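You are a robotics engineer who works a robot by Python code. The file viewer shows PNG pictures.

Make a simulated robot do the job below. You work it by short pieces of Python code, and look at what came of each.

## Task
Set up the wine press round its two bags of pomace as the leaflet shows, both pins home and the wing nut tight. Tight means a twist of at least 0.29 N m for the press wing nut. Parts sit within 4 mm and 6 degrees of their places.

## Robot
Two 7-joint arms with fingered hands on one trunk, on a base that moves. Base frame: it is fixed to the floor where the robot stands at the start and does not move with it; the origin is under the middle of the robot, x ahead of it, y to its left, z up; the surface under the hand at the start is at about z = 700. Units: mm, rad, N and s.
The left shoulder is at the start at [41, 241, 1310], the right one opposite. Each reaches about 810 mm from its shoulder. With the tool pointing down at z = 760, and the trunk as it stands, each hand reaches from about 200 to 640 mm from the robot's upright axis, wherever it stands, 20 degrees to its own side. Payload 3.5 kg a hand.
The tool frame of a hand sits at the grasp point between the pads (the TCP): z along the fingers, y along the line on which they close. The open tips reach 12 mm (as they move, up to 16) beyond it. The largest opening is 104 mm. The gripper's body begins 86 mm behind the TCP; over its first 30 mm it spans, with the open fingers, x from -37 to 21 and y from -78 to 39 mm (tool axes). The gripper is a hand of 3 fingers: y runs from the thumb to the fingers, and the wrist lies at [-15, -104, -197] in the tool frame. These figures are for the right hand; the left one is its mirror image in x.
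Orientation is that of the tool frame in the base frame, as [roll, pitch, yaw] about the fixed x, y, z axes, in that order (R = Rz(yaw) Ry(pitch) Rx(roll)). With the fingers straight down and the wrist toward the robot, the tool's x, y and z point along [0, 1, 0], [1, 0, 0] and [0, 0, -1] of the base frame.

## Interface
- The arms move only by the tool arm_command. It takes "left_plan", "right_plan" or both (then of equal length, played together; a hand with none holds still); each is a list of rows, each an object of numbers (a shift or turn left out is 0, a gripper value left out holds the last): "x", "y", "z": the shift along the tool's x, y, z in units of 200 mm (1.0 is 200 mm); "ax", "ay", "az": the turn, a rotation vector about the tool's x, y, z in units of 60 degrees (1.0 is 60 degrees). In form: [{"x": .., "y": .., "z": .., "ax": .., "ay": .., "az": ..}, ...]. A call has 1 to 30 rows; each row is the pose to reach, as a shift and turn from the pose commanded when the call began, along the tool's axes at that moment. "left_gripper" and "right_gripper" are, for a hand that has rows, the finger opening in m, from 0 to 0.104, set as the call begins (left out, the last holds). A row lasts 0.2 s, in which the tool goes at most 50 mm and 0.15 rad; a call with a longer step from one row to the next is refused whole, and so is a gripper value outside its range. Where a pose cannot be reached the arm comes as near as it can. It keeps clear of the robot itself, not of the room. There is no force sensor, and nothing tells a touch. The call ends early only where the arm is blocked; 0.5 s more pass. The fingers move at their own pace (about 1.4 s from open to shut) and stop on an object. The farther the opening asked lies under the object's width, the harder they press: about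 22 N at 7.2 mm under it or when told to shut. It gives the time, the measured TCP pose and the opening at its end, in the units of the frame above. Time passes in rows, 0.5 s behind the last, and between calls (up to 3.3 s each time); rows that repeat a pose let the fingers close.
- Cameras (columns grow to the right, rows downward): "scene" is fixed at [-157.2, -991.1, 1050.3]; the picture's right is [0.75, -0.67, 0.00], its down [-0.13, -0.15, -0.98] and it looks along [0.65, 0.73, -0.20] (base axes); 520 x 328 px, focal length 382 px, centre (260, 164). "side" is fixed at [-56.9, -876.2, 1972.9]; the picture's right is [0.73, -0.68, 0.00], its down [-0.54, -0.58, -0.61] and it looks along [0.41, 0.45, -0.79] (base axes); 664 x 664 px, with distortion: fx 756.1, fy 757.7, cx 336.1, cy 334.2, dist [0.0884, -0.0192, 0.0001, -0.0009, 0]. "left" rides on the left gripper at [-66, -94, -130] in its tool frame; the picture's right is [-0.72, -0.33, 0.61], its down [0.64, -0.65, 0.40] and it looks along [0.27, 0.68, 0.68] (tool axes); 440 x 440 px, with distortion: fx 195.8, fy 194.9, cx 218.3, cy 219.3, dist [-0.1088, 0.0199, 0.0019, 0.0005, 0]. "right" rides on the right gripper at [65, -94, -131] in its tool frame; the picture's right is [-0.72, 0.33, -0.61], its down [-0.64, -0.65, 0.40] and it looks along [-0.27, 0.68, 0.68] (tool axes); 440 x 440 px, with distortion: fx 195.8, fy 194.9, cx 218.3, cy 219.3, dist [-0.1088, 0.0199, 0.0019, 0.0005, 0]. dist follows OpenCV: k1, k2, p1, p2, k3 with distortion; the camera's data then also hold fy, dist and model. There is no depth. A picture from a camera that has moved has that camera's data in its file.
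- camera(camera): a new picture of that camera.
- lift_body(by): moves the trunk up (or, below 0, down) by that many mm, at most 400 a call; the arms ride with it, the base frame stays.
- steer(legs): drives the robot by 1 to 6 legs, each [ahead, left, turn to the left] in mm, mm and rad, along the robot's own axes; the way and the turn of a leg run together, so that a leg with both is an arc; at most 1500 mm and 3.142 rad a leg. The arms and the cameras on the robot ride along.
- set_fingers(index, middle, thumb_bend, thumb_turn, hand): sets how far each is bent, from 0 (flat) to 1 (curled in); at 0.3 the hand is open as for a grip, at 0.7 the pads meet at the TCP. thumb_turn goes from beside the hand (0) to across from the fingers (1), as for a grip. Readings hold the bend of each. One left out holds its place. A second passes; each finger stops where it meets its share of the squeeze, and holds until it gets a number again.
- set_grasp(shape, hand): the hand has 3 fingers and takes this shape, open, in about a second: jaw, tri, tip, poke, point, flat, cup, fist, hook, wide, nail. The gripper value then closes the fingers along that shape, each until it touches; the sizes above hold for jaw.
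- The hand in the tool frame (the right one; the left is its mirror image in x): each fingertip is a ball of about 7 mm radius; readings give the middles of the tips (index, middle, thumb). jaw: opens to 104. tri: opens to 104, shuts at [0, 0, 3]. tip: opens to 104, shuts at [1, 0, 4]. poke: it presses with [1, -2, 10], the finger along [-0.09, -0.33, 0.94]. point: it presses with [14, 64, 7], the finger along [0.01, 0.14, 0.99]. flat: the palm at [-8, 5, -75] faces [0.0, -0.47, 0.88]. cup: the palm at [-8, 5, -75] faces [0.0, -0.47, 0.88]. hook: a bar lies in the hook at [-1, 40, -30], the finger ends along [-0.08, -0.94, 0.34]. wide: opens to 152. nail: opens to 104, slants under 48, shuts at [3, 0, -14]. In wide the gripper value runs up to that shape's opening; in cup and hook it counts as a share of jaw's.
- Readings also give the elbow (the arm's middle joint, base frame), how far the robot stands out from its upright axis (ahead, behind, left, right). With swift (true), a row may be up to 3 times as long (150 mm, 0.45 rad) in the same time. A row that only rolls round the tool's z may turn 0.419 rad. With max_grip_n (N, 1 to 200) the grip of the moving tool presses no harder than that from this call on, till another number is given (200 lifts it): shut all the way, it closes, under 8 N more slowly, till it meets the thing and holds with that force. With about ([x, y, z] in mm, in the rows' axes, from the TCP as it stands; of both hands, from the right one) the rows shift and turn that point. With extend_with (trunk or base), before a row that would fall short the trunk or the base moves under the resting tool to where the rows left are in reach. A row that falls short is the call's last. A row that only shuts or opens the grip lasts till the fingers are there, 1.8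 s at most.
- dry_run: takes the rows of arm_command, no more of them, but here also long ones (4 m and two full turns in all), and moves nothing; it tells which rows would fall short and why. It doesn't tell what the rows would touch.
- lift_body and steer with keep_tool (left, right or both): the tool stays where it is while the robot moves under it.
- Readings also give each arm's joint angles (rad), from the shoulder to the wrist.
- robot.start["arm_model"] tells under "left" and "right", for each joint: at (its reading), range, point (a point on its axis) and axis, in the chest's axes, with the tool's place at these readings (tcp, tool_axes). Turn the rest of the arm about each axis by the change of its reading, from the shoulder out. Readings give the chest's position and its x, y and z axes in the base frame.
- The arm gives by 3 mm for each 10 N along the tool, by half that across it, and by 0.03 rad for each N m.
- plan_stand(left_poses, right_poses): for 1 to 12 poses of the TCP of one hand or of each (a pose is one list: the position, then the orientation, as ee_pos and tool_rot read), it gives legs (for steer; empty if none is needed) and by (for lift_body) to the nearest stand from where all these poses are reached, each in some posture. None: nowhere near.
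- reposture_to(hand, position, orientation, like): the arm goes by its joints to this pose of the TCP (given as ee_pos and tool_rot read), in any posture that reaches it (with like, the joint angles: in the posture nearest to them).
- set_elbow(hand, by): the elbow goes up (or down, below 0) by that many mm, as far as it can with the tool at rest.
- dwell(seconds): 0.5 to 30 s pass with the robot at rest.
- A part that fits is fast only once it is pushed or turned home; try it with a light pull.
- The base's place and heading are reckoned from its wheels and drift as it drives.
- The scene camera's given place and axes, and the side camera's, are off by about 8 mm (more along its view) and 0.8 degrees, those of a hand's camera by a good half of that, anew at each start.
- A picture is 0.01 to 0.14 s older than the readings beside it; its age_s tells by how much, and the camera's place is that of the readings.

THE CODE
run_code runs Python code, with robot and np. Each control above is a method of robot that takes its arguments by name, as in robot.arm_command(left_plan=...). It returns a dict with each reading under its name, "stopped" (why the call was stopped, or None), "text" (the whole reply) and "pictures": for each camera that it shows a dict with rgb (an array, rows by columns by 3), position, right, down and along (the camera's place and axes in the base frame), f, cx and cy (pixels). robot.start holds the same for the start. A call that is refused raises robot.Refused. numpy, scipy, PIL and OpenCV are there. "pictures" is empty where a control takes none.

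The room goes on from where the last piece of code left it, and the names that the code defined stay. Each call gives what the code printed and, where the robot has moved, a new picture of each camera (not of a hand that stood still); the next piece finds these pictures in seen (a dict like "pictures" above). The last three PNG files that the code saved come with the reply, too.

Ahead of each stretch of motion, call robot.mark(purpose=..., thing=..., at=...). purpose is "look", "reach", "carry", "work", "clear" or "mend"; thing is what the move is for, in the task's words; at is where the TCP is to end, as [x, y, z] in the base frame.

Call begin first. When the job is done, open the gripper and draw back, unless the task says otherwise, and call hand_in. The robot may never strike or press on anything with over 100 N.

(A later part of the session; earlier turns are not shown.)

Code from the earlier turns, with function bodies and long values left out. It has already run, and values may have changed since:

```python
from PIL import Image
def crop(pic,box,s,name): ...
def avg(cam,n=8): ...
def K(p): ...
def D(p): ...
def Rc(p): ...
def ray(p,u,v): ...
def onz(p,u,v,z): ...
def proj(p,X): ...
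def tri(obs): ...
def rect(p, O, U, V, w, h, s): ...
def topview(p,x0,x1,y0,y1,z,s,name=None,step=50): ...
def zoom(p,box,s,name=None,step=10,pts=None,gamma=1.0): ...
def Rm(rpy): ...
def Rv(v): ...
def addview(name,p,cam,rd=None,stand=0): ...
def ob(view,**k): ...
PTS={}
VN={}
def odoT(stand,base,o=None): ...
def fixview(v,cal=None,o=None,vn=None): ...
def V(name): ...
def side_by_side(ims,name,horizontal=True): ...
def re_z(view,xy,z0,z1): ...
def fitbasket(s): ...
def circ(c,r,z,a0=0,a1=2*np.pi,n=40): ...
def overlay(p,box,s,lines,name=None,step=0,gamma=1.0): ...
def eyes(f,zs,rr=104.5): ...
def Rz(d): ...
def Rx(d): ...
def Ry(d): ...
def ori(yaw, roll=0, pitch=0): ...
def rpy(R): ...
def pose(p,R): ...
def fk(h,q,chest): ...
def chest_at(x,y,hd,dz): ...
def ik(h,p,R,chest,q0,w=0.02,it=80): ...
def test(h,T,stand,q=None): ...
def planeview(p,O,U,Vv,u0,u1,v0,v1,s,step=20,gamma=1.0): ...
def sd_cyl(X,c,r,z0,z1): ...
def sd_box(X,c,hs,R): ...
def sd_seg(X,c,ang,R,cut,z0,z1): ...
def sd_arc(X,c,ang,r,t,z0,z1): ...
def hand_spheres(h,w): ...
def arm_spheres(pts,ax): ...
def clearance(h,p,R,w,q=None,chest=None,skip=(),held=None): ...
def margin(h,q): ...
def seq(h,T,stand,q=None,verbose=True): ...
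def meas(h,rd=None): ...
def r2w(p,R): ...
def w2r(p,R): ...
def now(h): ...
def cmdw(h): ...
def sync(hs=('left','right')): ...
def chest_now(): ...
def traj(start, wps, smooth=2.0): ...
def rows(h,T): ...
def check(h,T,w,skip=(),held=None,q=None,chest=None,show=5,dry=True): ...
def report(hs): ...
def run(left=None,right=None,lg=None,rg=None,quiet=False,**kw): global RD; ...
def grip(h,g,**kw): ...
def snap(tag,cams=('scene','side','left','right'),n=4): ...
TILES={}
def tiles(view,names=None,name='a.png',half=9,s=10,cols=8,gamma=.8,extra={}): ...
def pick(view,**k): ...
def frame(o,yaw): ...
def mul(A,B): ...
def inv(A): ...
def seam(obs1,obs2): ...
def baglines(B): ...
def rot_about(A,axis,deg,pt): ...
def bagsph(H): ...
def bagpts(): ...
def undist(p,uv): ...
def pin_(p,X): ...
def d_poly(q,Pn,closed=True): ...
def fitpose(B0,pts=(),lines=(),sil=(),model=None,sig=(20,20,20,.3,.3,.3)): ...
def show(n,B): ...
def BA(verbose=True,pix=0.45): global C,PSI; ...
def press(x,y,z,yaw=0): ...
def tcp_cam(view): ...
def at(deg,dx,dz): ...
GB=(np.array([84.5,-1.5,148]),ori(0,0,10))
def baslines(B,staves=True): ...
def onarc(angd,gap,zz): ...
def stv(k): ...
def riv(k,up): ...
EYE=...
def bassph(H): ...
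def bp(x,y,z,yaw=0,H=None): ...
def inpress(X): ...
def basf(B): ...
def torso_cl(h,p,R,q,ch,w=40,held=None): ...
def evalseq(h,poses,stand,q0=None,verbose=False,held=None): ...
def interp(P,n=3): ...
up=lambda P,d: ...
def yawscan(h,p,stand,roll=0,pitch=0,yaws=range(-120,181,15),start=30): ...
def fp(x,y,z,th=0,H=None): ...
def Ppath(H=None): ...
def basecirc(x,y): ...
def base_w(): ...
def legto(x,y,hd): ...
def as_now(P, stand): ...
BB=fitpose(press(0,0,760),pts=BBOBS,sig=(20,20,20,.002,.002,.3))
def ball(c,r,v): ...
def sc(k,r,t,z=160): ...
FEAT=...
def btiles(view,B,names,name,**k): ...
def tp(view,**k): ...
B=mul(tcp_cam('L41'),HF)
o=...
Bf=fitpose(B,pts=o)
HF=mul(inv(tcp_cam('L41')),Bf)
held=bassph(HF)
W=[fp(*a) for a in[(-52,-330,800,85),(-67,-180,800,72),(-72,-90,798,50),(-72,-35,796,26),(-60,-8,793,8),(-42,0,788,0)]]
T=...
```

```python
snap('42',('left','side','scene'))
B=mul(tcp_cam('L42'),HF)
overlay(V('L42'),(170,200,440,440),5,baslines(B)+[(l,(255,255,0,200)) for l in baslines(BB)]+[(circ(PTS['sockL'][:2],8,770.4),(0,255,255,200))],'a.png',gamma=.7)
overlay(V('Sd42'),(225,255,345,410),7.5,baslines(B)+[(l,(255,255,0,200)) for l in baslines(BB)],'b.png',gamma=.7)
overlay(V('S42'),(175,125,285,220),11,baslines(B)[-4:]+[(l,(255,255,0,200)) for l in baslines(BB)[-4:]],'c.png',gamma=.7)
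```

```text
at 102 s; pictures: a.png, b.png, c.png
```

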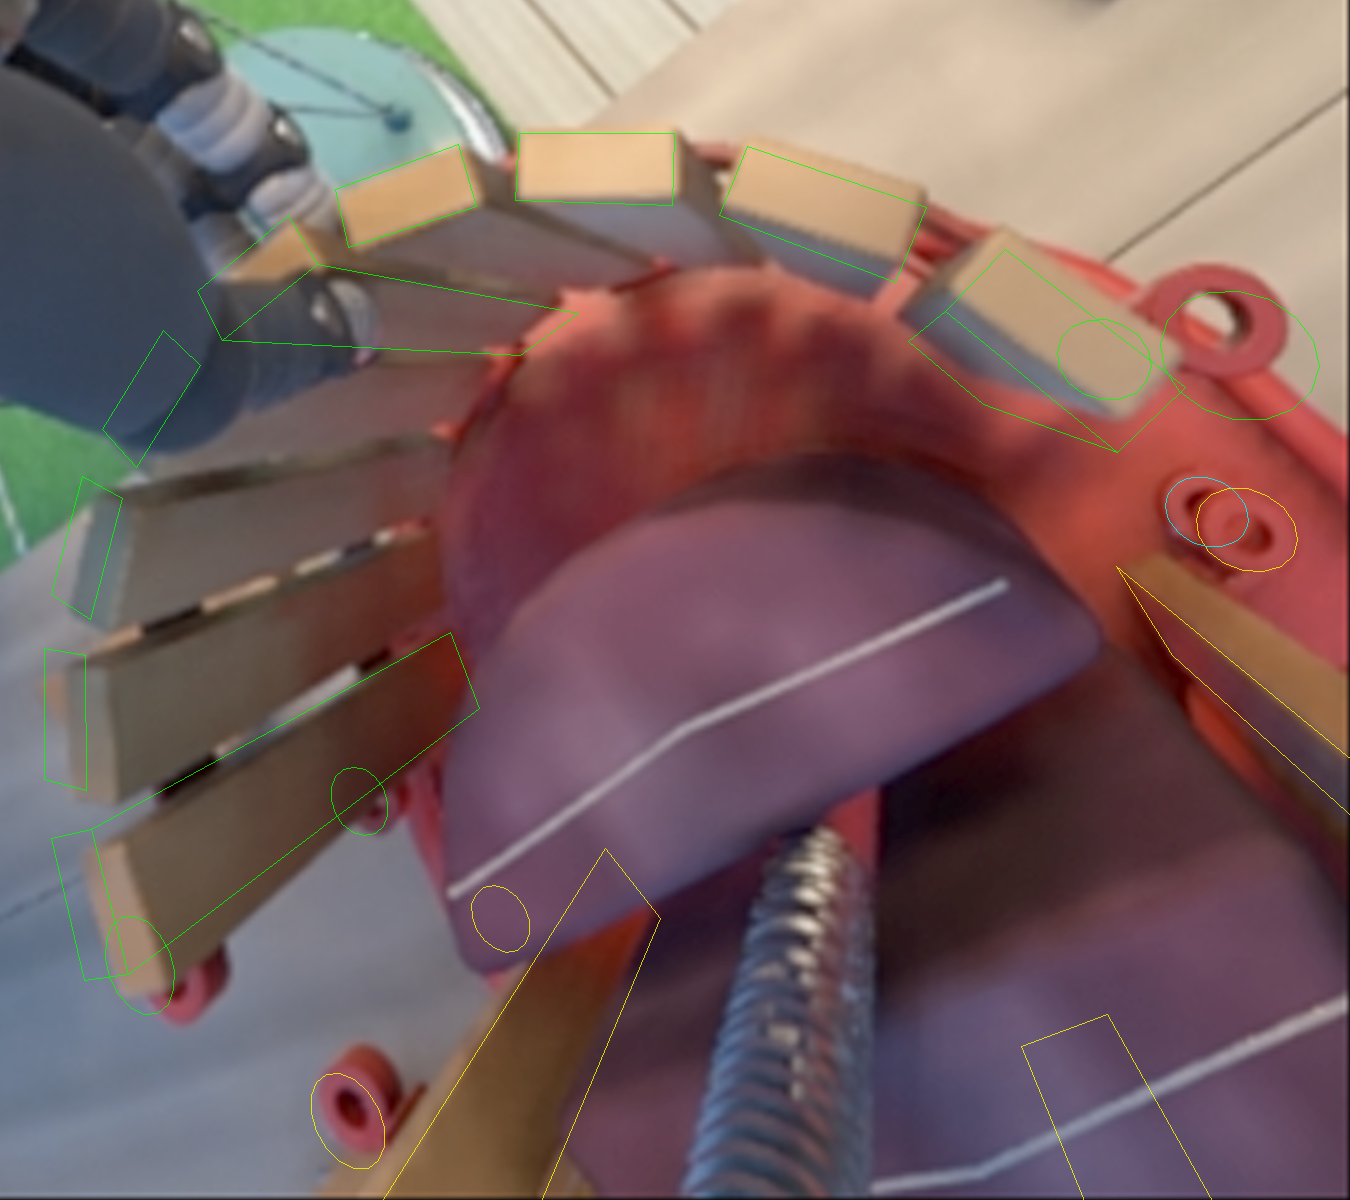

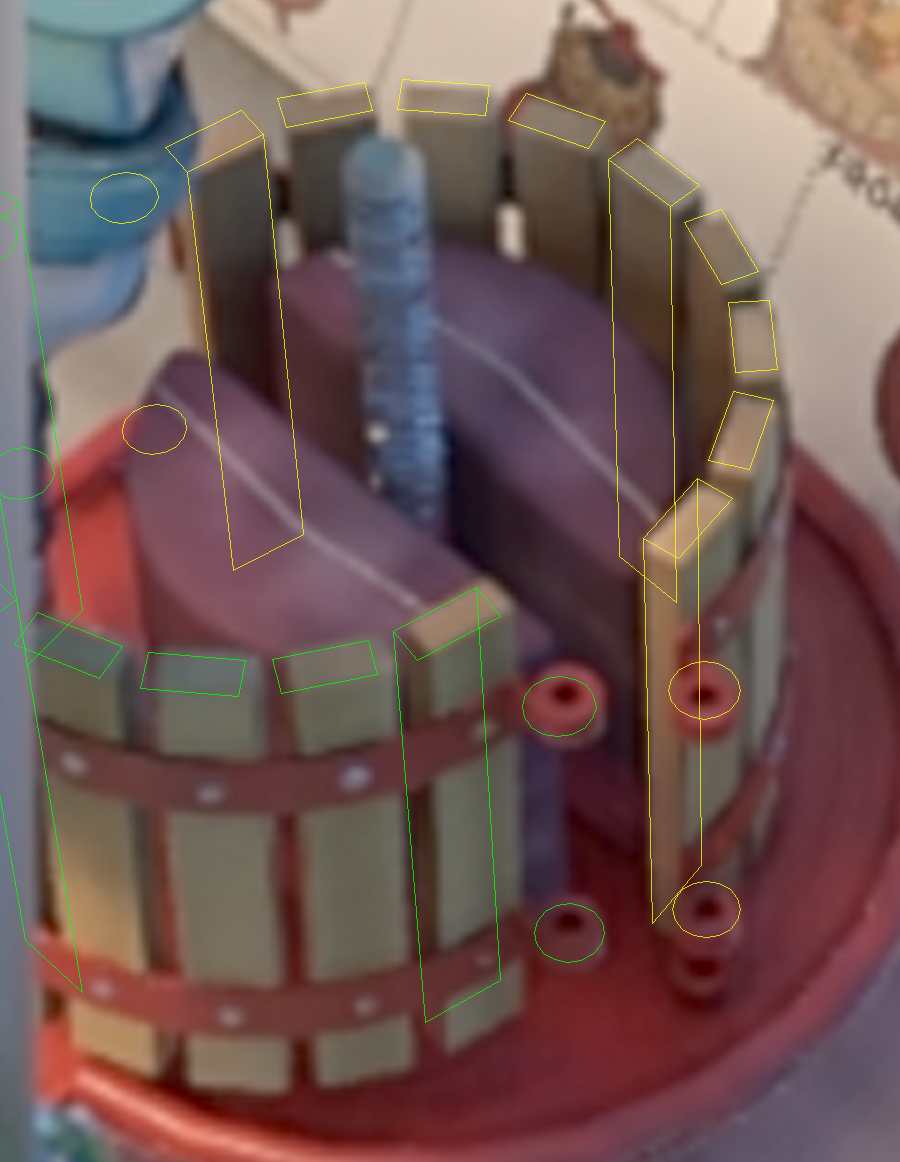

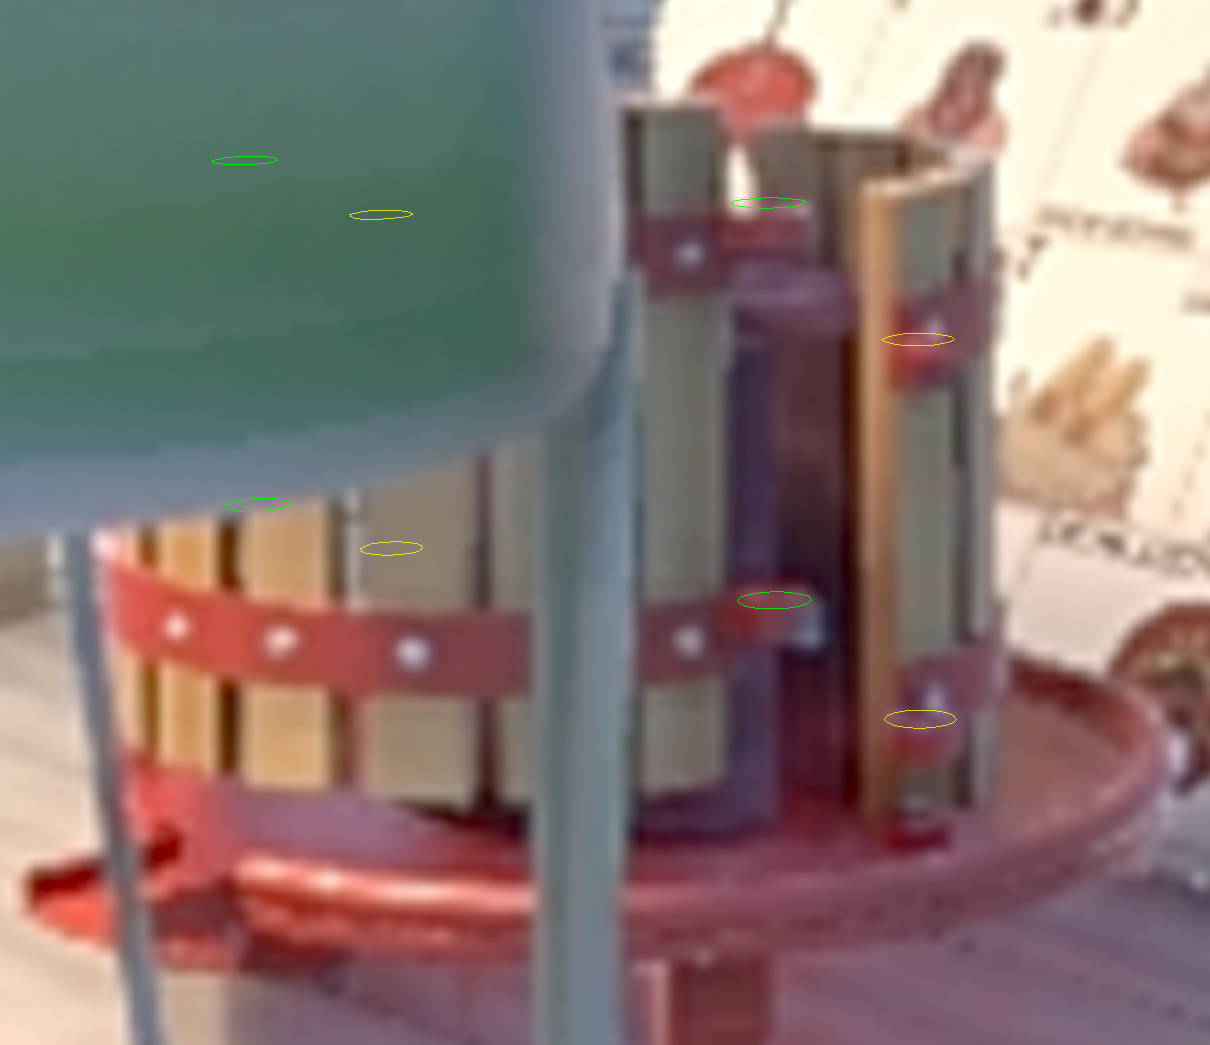

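```python
btiles('L42',B,['ru','lu','ll','s0a','s0b','s0c','s2a','s2b','s8a','s8b','s8c','s8d'],'a.png',half=14,s=7,cols=6)
TL42=dict(TILES['L42'])
btiles('Sd42',B,['lu','ll','s8a'],'b.png',half=10,s=9,cols=6)
ex={'bRu':BB[1]@EYE['ru']+BB[0],'bLl':BB[1]@EYE['ll']+BB[0],'bRl':BB[1]@EYE['rl']+BB[0],'bLu':BB[1]@EYE['lu']+BB[0]}
tiles('L42',['sockL','bRu','bLl','b1nr','b1fr','b1nl','tnr','p1R'],'c.png',half=14,s=7,cols=6,extra=ex)
```

```text
at 102 s; pictures: a.png, b.png, c.png
```

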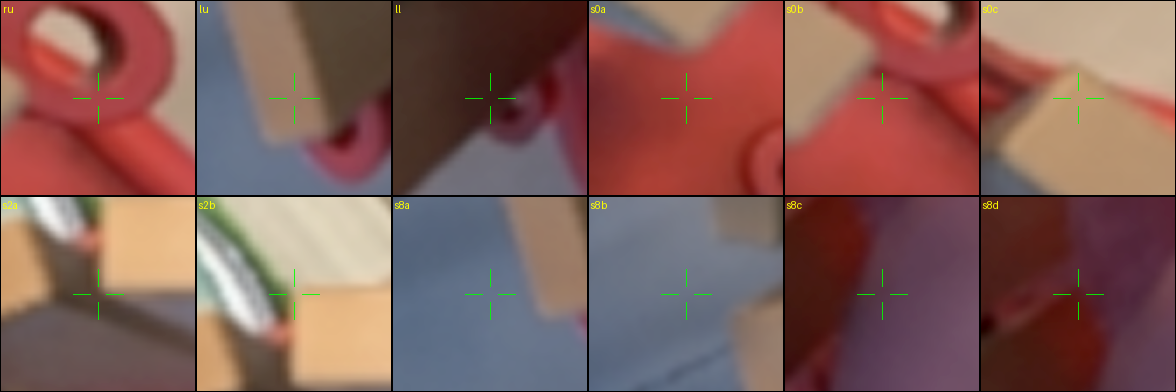

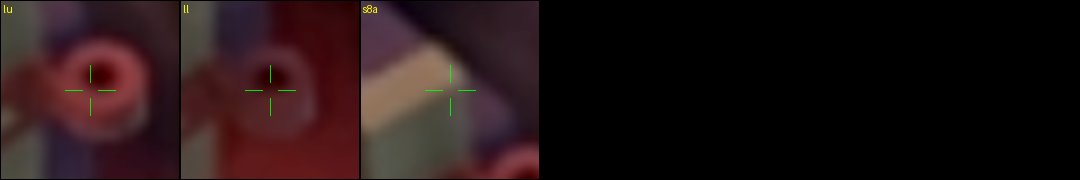

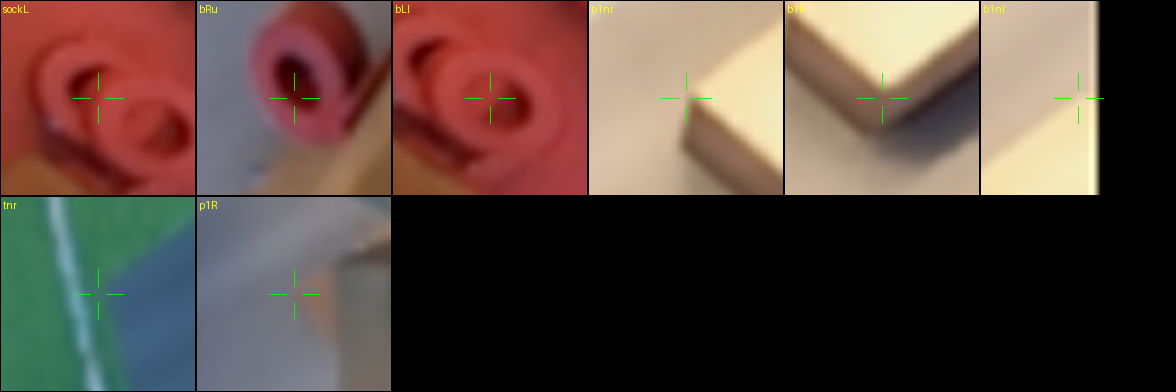

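```python
pick('L42',sockL=(97,90),bRu=(296,82),bLl=(497,100),b1nr=(690,93),b1fr=(888,93),tnr=(107,283))
ob('L36',bRu=(421.2,278.3),bLl=(247.0,362.0)); ob('Sd36',bRu=(318.8,347.8),bRl=(319.1,376.3),bLu=(242.1,281.5)); ob('L37',bLu=(389.4,366.6))
t=TILES['R37']['sockR']; ob('R37',bRl=(t[0]+(310-t[2])/t[4],t[1]+(42-t[3])/t[4]))
for k in ex: PTS[k]=ex[k].copy()
BA(True)
for k in('bRu','bRl','sockR','bLu','bLl','sockL'): print(k,inpress(PTS[k]).round(1))
TILES['L42']=TL42
o=tp('L42',ru=(74,49),lu=(343,135),ll=(511,109),s0a=(694,56),s0b=(881,52),s0c=(1077,64),s2a=(99,290),s2b=(291,289),s8a=(539,318),s8b=(728,311))+tp('Sd42',lu=(99,76),ll=(271,78))
Bf=fitpose(B,pts=o); show('front',mul(inv(press(0,0,0,180)),Bf))
for k,X in EYE.items(): print(k,inpress(Bf[1]@X+Bf[0]).round(1))
print(VN['L42'].round(4))
show('vs nominal',mul(GB,mul(inv(tcp_cam('L42')),Bf)))
```

```text
rms px 0.25 big: [('R0', 'p1L', [1.3, -0.0]), ('L1', 'b1fr', [-1.2, 1.8])]
scene [ 1.8 -0.9 -7.9] [0.38 0.36 0.44]
side [ 1.3 -2.3  4.3] [ 0.22  0.81 -0.01]
left [-6.1 -0.9 -2.4] [-0.39 -0.32  0.23]
right [1.5 3.9 2.2] [-0.05 -0.08  0.06]
odo 1 [-0.676 -0.019 -0.002]
odo 2 [ 3.357 -5.696 -0.001]
C [ 482.9 -169.2] 1.65 tip z 993.1 sock z 770.3
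bRu [   0.6 -105.   884.9]
bRl [  -0.3 -105.7  795.9]
sockR [  -0.  -103.6  770.2]
bLu [ -0.1 103.5 894.8]
bLl [ -0.5 101.8 807.2]
sockL [ -0.  103.7 770.3]
res [ 1.1 -0.  -0.8 -2.   0.6 -0.8 -0.5 -0.7 -0.4 -0.3 -0.4  0.3  0.6  0.2  0.6  0.4 -0.1  0.5 -0.5  1.6  0.5 -0.4  0.8  0.1]
front [ 46.   -0.8 786.1] xyz deg [ 0.3 -1.2  2.1]
ru [-47.2 104.9 911.1]
rl [-49.1 104.4 819.1]
lu [ -39.3 -101.7  921.1]
ll [ -41.3 -102.2  829.2]
[ 0.329 -0.177  0.082 -0.001 -0.     0.001]
vs nominal [ 6.1 -6.2 -6.4] xyz deg [-1.  -3.4  2.1]
at 102 s; pictures: none, as the robot has not moved
```

```python
HF=mul(inv(now('left')),Bf); HFc=mul(inv(cmdw('left')),Bf)
print(now('left')[0]-cmdw('left')[0],tcp_cam('L42')[0]-cmdw('left')[0])
HF=mul(inv(((now('left')[0]+cmdw('left')[0])/2,cmdw('left')[1])),Bf)
def fpt(x,y,z,th=0,tilt=0,H=None): 
    F=press(x,y,z,180+th); return mul((F[0],F[1]@Ry(-tilt)),inv(HF if H is None else H))
a=fpt(-27,-0.6,775,0.2,.6); b=fpt(-25,-0.6,760.0,0.2,.5)
T=traj(cmdw('left'),[(a[0],a[1],10,.03),(b[0],b[1],5,.03)],smooth=1.5)
check('left',T,8,skip=('basR',),held=bassph(HF),show=5,dry=False)
robot.mark(purpose='carry',thing='front basket half',at=T[-1][0].round(0).tolist())
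run(left=T)
```

```text
[-0.086  0.013  1.26 ] [-2.648 -0.482  1.105]
left 7 rows; ik err 0.0 margin 0.30 q [ 0.86  1.52 -1.49  2.11  1.53 -1.24 -2.24] [('held-tray', 1, 6), ('held-basB', 7, 6), ('held-rim', 9, 4), ('held-bagF', 16, 6), ('held-bagB', 30, 6)]
left at [ 374.6 -171.8  910. ] off cmd [0.3 0.4 0.2] rot deg [ 0.07 -0.17  0.13] grip 6.4 q [ 1.01  1.53 -1.65  2.12  1.54 -1.23 -2.24] elbow [291.9, 12.2, 1284.6]
t 103.3 chest [57.7, -476.3, 1312.0] [34.4, -469.6, -0.353]
at 103 s; pictures: scene, left, side
```

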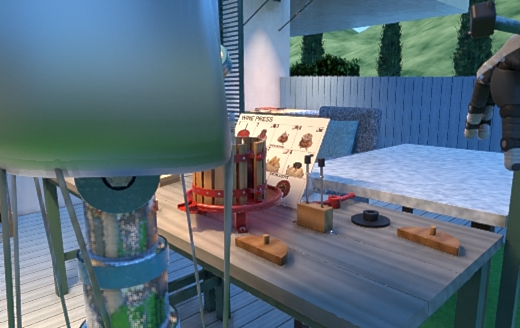

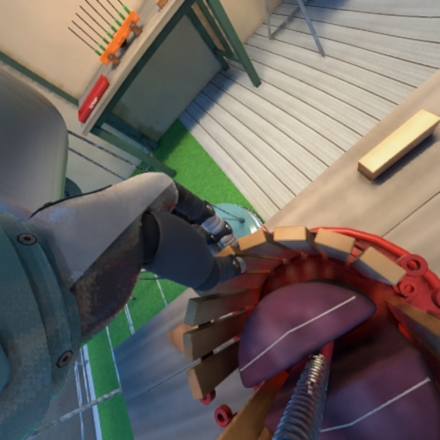

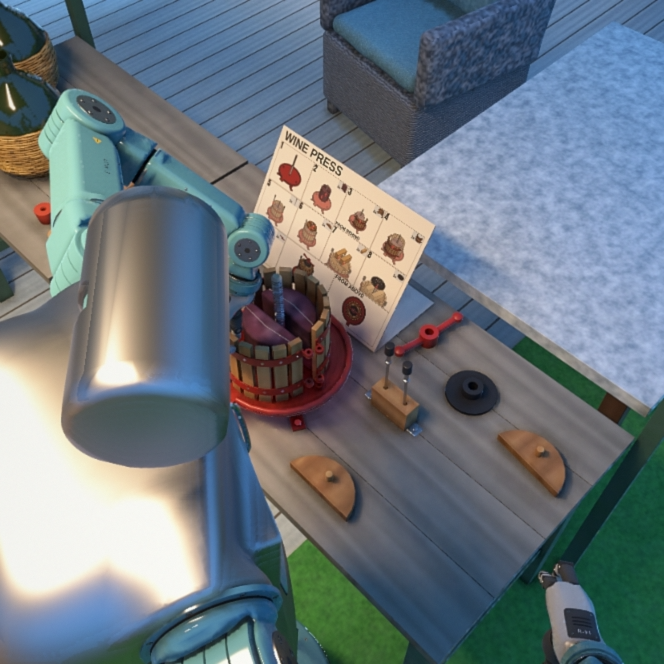

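```python
snap('43',('left','side','scene'))
B=mul(tcp_cam('L43'),HF); show('pred',mul(inv(press(0,0,0,180)),B))
btiles('L43',B,['ru','lu','ll','s0a','s0b','s0c','s2a','s2b','s8a','s8b'],'a.png',half=14,s=7,cols=6)
TL43=dict(TILES['L43'])
tiles('L43',['sockL','bRu','bLl','b1nr','b1fr','tnr'],'t.png',half=14,s=7,cols=6)
im=Image.new('RGB',(1176,588)); im.paste(Image.open('a.png'),(0,0)); im.paste(Image.open('t.png'),(0,392)); im.save('a.png')
side_by_side([overlay(V('Sd43'),(290,335,335,395),13,baslines(B)[-4:],step=5,gamma=.7),overlay(V('S43'),(230,135,275,205),12,[],step=5,gamma=.7)],'b.png')
overlay(V('L43'),(170,200,440,440),4.5,baslines(B),'c.png',gamma=.7)
```

```text
pred [ 25.2  -0.7 760.6] xyz deg [-0.1 -0.3  0.3]
at 103 s; pictures: a.png, b.png, c.png
```

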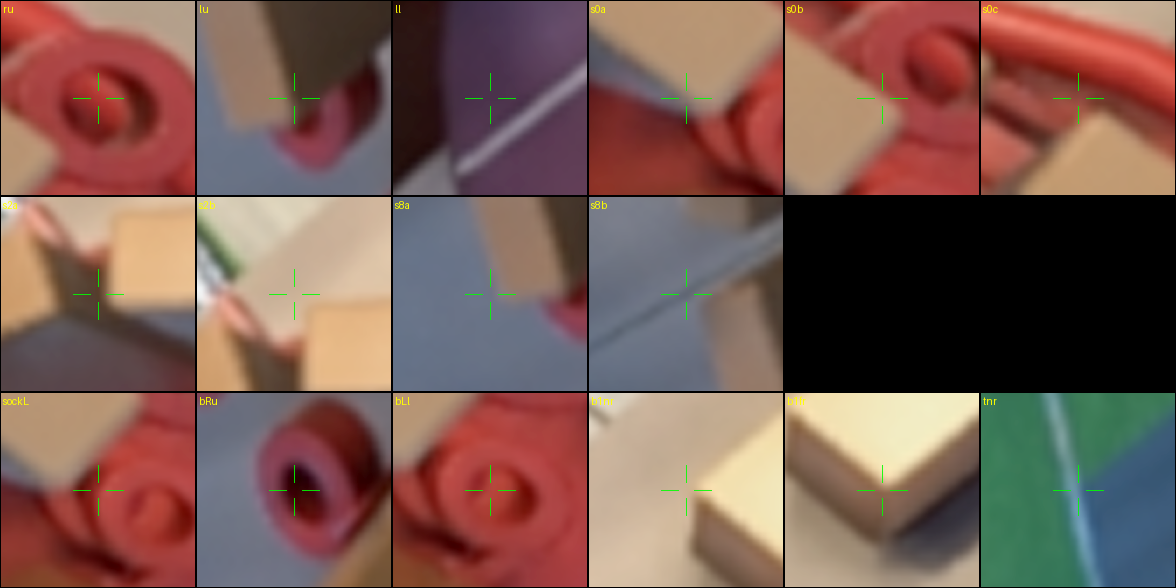

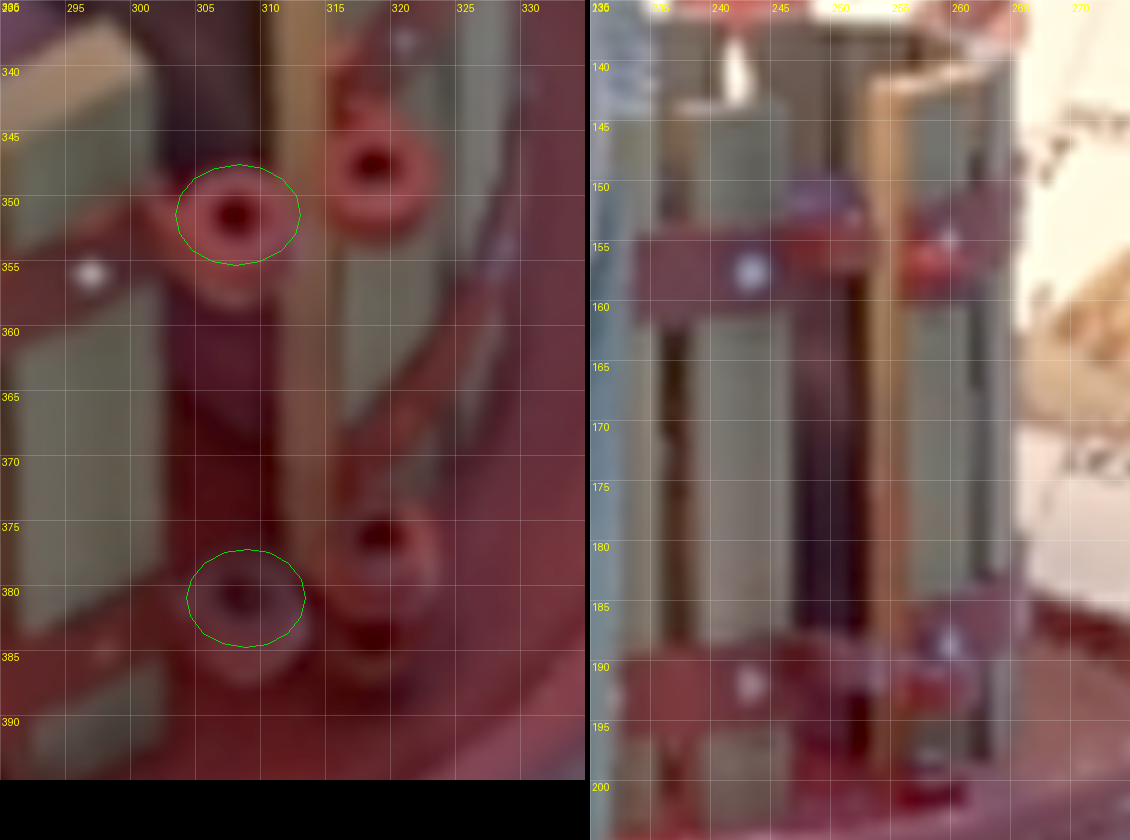

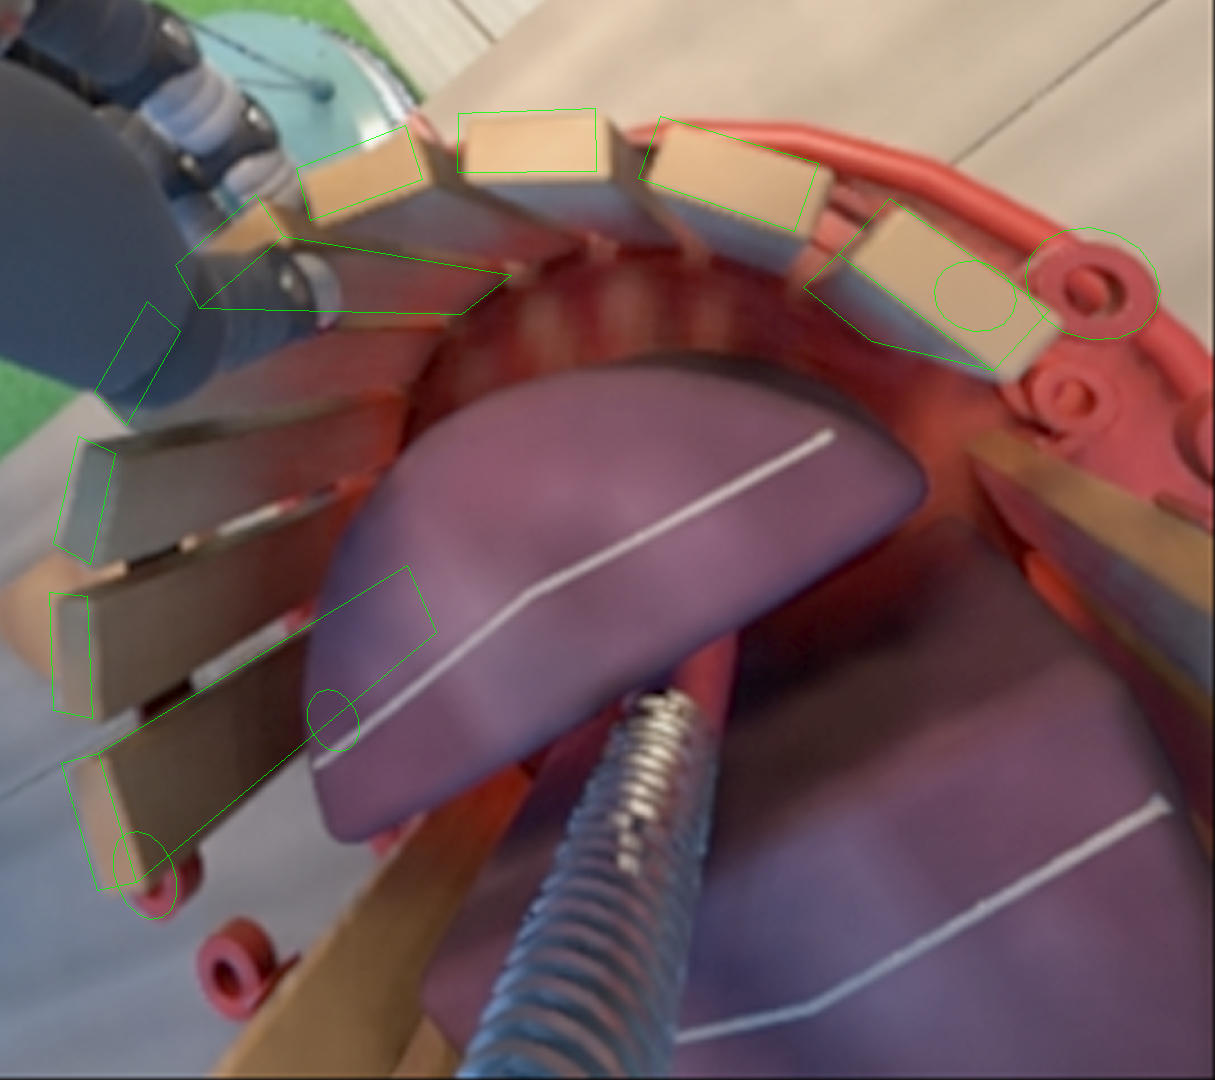

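```python
pick('L43',bRu=(302,492-392),bLl=(500,494-392),b1nr=(693,494-392),b1fr=(889,487-392),tnr=(1085,482-392))
BA(False)
o42=o
TILES['L43']=TL43
o=tp('L43',ru=(108,103),lu=(302,118),s0a=(712,120),s0b=(905,117),s0c=(1099,111),s2a=(109,305),s2b=(305,305),s8a=(503,305),s8b=(698,297))+[('Sd43',EYE['lu'],(308.1,351.5)),('Sd43',EYE['ll'],(308.5,380.7))]
for a_ in o:
    for b_ in o42:
        if a_[0][0]=='L' and b_[0][0]=='L' and np.allclose(a_[1],b_[1]): print(np.round(a_[1]),np.round(np.subtract(a_[2],b_[2]),2))
Bf=fitpose(B,pts=o); show('front',mul(inv(press(0,0,0,180)),Bf))
for k,X in EYE.items(): print(k,inpress(Bf[1]@X+Bf[0]).round(1))
for k in('bRu','bRl','sockR','bLu','bLl','sockL'): print(k,inpress(PTS[k]).round(1))
side_by_side([zoom(V(k),(232,135,270,208),14,step=0,gamma=.6) for k in('S36','S43')],'a.png')
```

```text
rms px 0.25 big: [('R0', 'p1L', [1.3, -0.0]), ('L1', 'b1fr', [-1.2, 1.9])]
C [ 482.9 -169.1] 1.65 tip z 993.2 sock z 770.2
[   0. -103.  126.] [-0.05 -0.27]
[  0. 103. 134.] [-1.63 -0.93]
[  3. -81. 160.] [-0.14  1.03]
[  5. -91. 160.] [-0.49  0.96]
[ 26. -87. 160.] [-0.4   0.79]
[ 68. -43. 160.] [0.02 0.41]
[ 76. -49. 160.] [0.05 0.76]
[  5.  91. 160.] [-0.44 -0.08]
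[ 26.  87. 160.] [-0.77  0.02]
res [ 0.7  0.7  0.3 -1.7 -0.6 -0.7 -0.1 -0.3 -0.   0.2  0.2 -0.   0.2 -0.2 -0.2  0.3 -0.3  1.5  0.4 -0.4  0.1  0.3]
front [ 26.2  -0.5 760.5] xyz deg [-0.1 -1.1  0.4]
ru [-24.6 103.8 886.1]
rl [-26.3 103.9 794.1]
lu [ -23.  -103.   894.8]
ll [ -24.7 -102.9  802.9]
bRu [   0.6 -105.   884.8]
bRl [  -0.3 -105.7  795.8]
sockR [  -0.  -103.7  770.1]
bLu [ -0.  103.6 894.7]
bLl [ -0.5 101.8 807.3]
sockL [ -0.  103.8 770.2]
at 103 s; pictures: a.png
```

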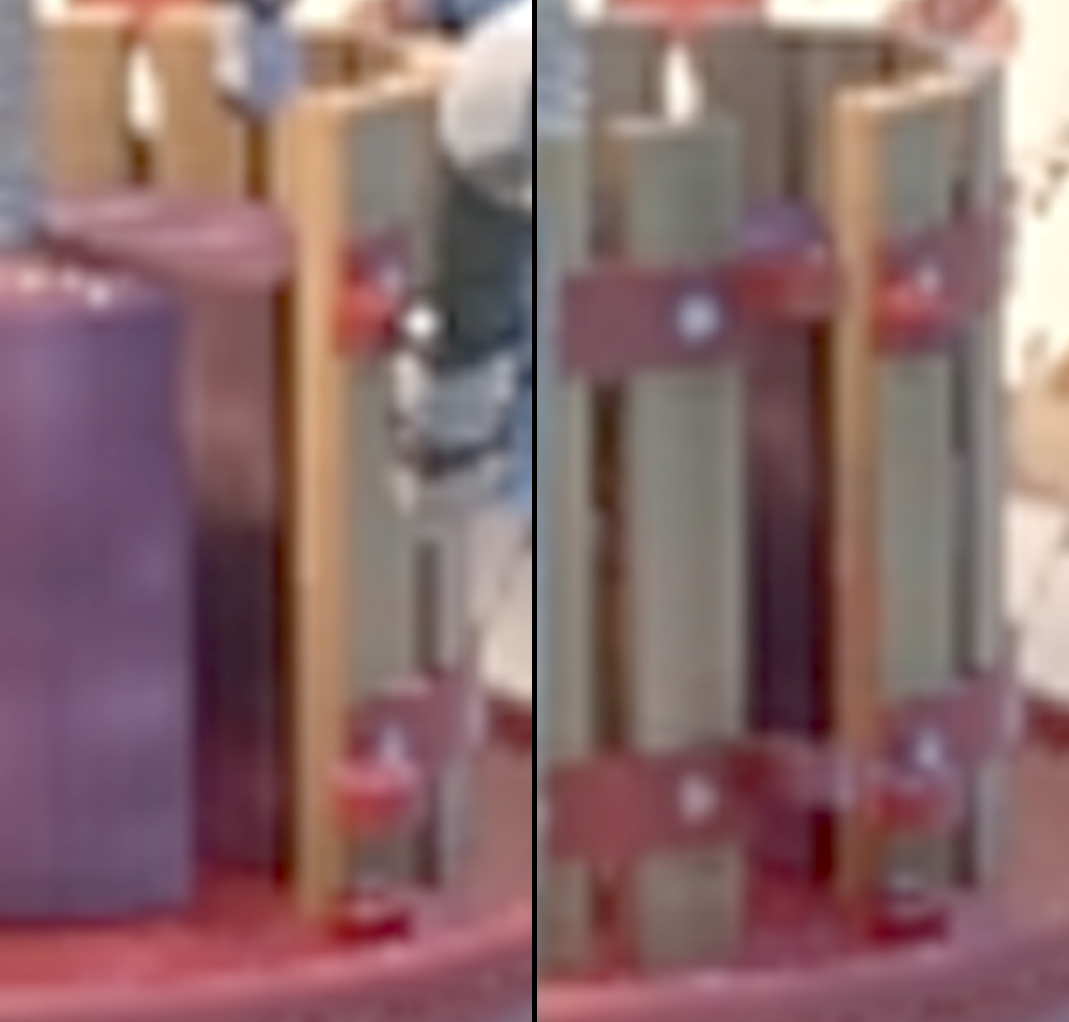

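```python
ex_=press(0,0,0)[1][:,0]; ey_=press(0,0,0)[1][:,1]; ez_=np.array([0,0,1.])
p,R=cmdw('left')
T=traj((p,R),[(p+3*ex_-1.3*ez_-.3*ey_,R,3),(p+18.5*ex_-1.3*ez_-.6*ey_,R,4)],smooth=1)
robot.mark(purpose='carry',thing='front basket half',at=T[-1][0].round(0).tolist())
run(left=T)
```

```text
left at [ 392.1 -172.9  909.1] off cmd [-0.3 -0.5  0.6] rot deg [ 0.07 -0.17  0.13] grip 6.4 q [ 1.03  1.49 -1.63  2.05  1.57 -1.25 -2.27] elbow [304.9, 7.5, 1282.7]
t 104.9 chest [57.7, -476.3, 1312.0] [34.4, -469.6, -0.353]
at 105 s; pictures: scene, left, side
```

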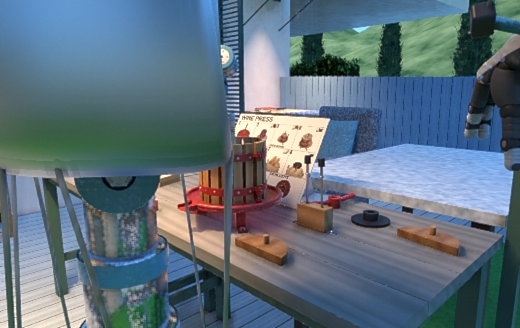

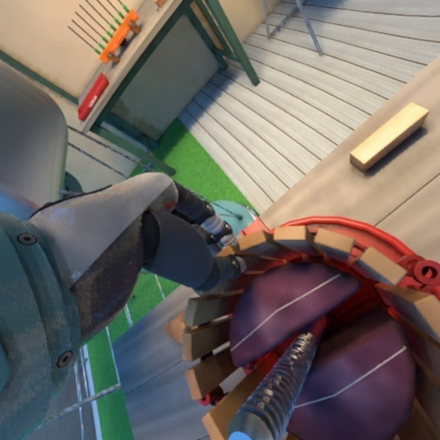

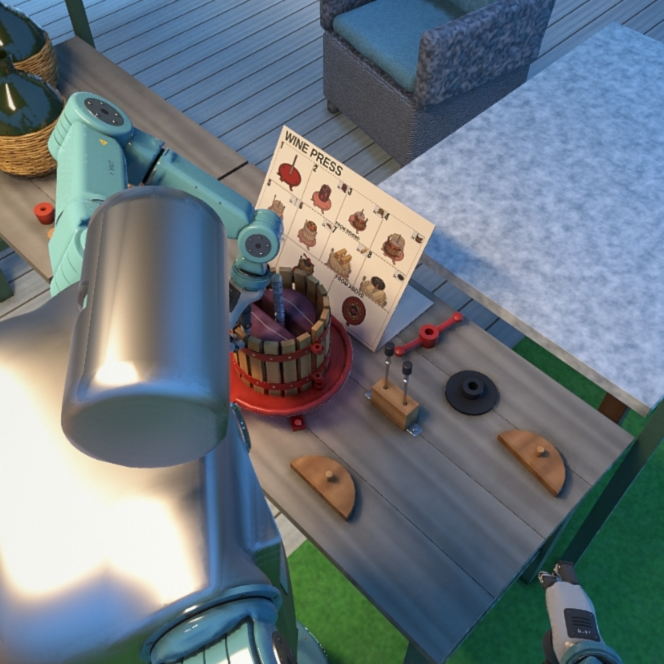

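```python
snap('44',('left','side','scene'))
side_by_side([zoom(V('Sd43'),(298,335,335,395),13,step=5,gamma=.7),zoom(V('Sd44'),(298,335,335,395),13,step=5,gamma=.7),zoom(V('S44'),(236,135,270,205),11,step=5,gamma=.7)],'b.png')
side_by_side([zoom(V('L44'),(380,235,440,305),11,step=5,gamma=.7),zoom(V('L44'),(185,375,245,430),11,step=5,gamma=.7)],'a.png')
```

```text
at 105 s; pictures: b.png, a.png
```

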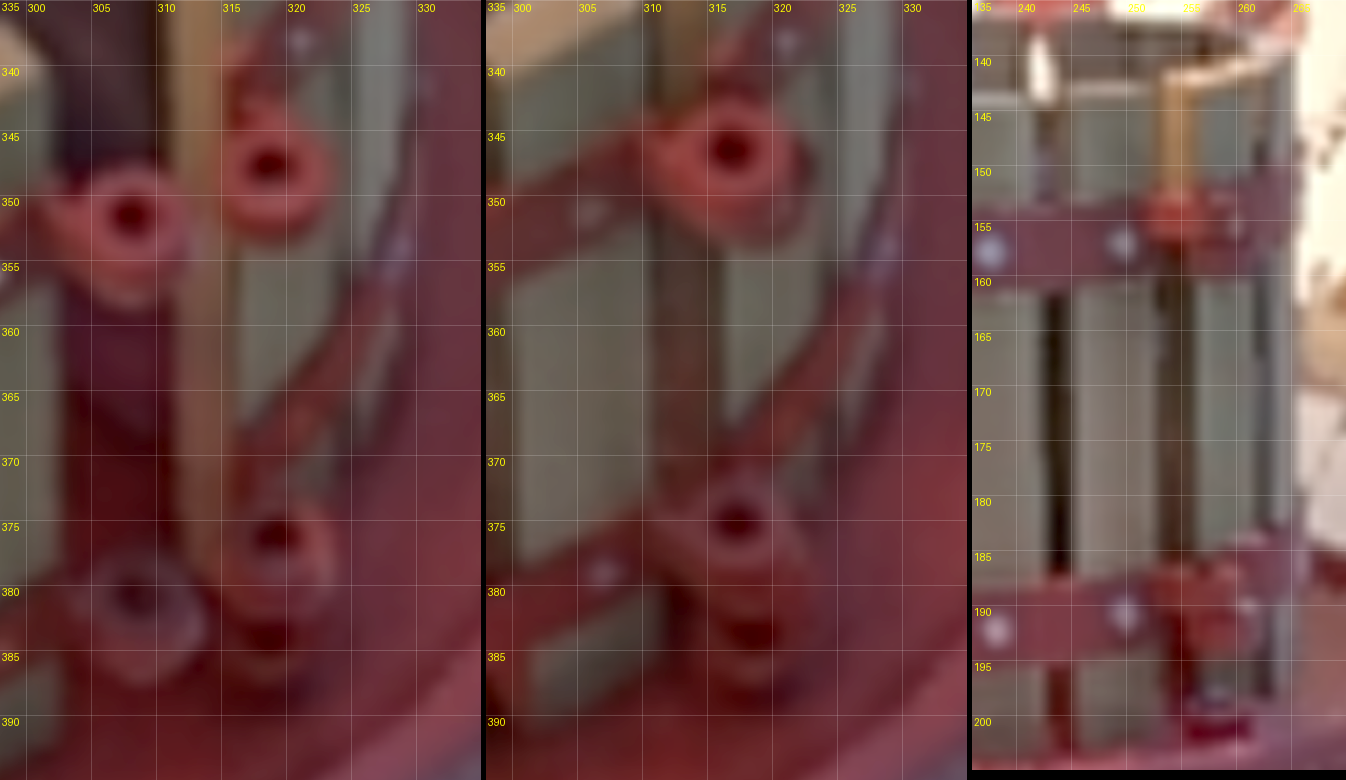

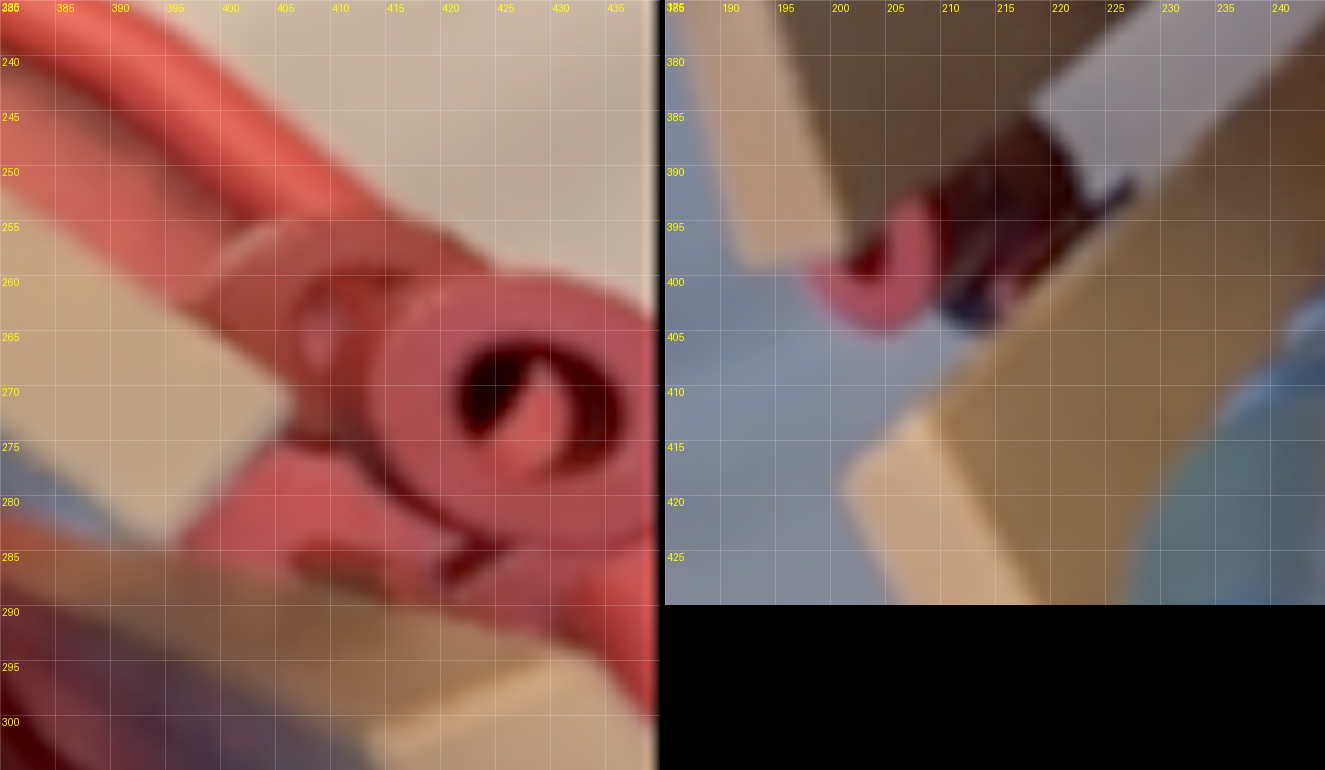

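```python
Z0=760.3
def ip(v,u,z): return inpress(onz(V(v),u[0],u[1],Z0+z)).round(1)[:2]
print('R front up',ip('Sd44',(316.7,346.5),134.5),'low',ip('Sd44',(317.4,375.2),42.5))
print('R back up',ip('Sd44',(318.8,347.8),125.5),'low',ip('Sd44',(319.1,376.3),33.5),'sock',ip('Sd44',(318.4,383.3),10))
print('L back up',ip('L44',(428.9,272.2),134.5),'front up',ip('L44',(413.9,265.0),125.5))
print('R front up (L44)',ip('L44',(202.8,397.5),134.5))
print('before: R front',ip('Sd43',(308.1,351.5),134.5),ip('Sd43',(308.5,380.7),42.5))
```

```text
R front up [  -5.5 -105.9] low [  -3.9 -105. ]
R back up [  -0.2 -105.7] low [   0.8 -104.6] sock [  -0.2 -103.5]
L back up [  2.1 102.5] front up [ -4.6 101.5]
R front up (L44) [  -2.3 -107.7]
before: R front [ -24.  -103.2] [ -24.4 -102.3]
at 105 s; pictures: none, as the robot has not moved
```

```python
def shift(P,dx,dy,dz=0,dyaw=0,about=(0,0)):
    c=press(about[0],about[1],0)[0]; Q=Rz(dyaw)
    return Q@(P[0]-c)+c+dx*ex_+dy*ey_+dz*ez_, Q@P[1]
P1=shift(cmdw('left'),5.6,1.1,0,-0.47)
T=traj(cmdw('left'),[(P1[0],P1[1],2.5,.02)],smooth=1)
robot.mark(purpose='carry',thing='front basket half',at=T[-1][0].round(0).tolist())
run(left=T)
```

```text
left at [ 397.9 -171.2  909.2] off cmd [-0.1 -0.8  0.7] rot deg [ 0.07 -0.17  0.14] grip 6.4 q [ 1.03  1.48 -1.62  2.03  1.58 -1.27 -2.3 ] elbow [306.6, 4.5, 1277.5]
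t 106.0 chest [57.6, -476.3, 1312.0] [34.4, -469.6, -0.353]
at 106 s; pictures: scene, left, side
```

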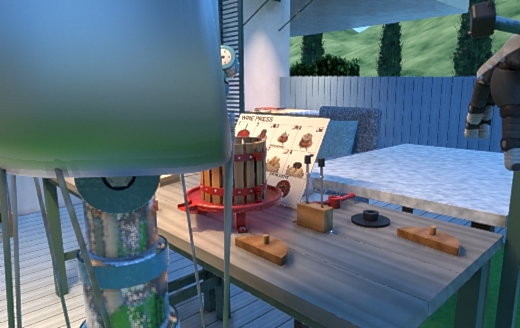

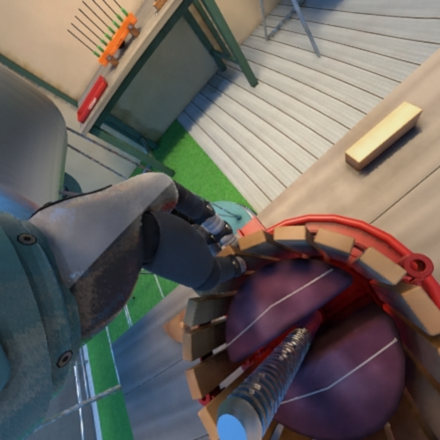

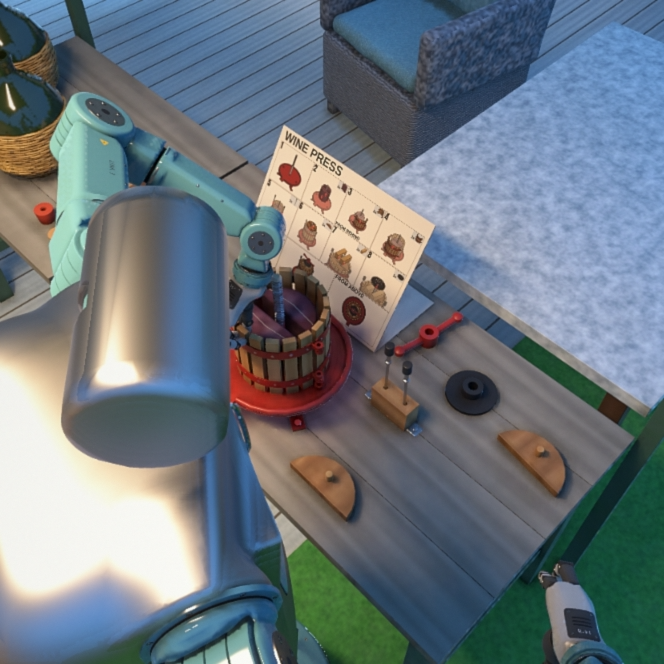

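```python
snap('45',('left','side','scene'))
side_by_side([zoom(V('Sd43'),(305,335,335,395),14,step=5,gamma=.7),zoom(V('Sd45'),(305,335,335,395),14,step=5,gamma=.7),zoom(V('S45'),(240,135,270,205),12,step=5,gamma=.7)],'b.png')
side_by_side([zoom(V('L45'),(385,240,440,300),14,step=5,gamma=.7),zoom(V('L45'),(185,375,235,430),12,step=5,gamma=.7)],'a.png')
```

```text
at 106 s; pictures: b.png, a.png
```

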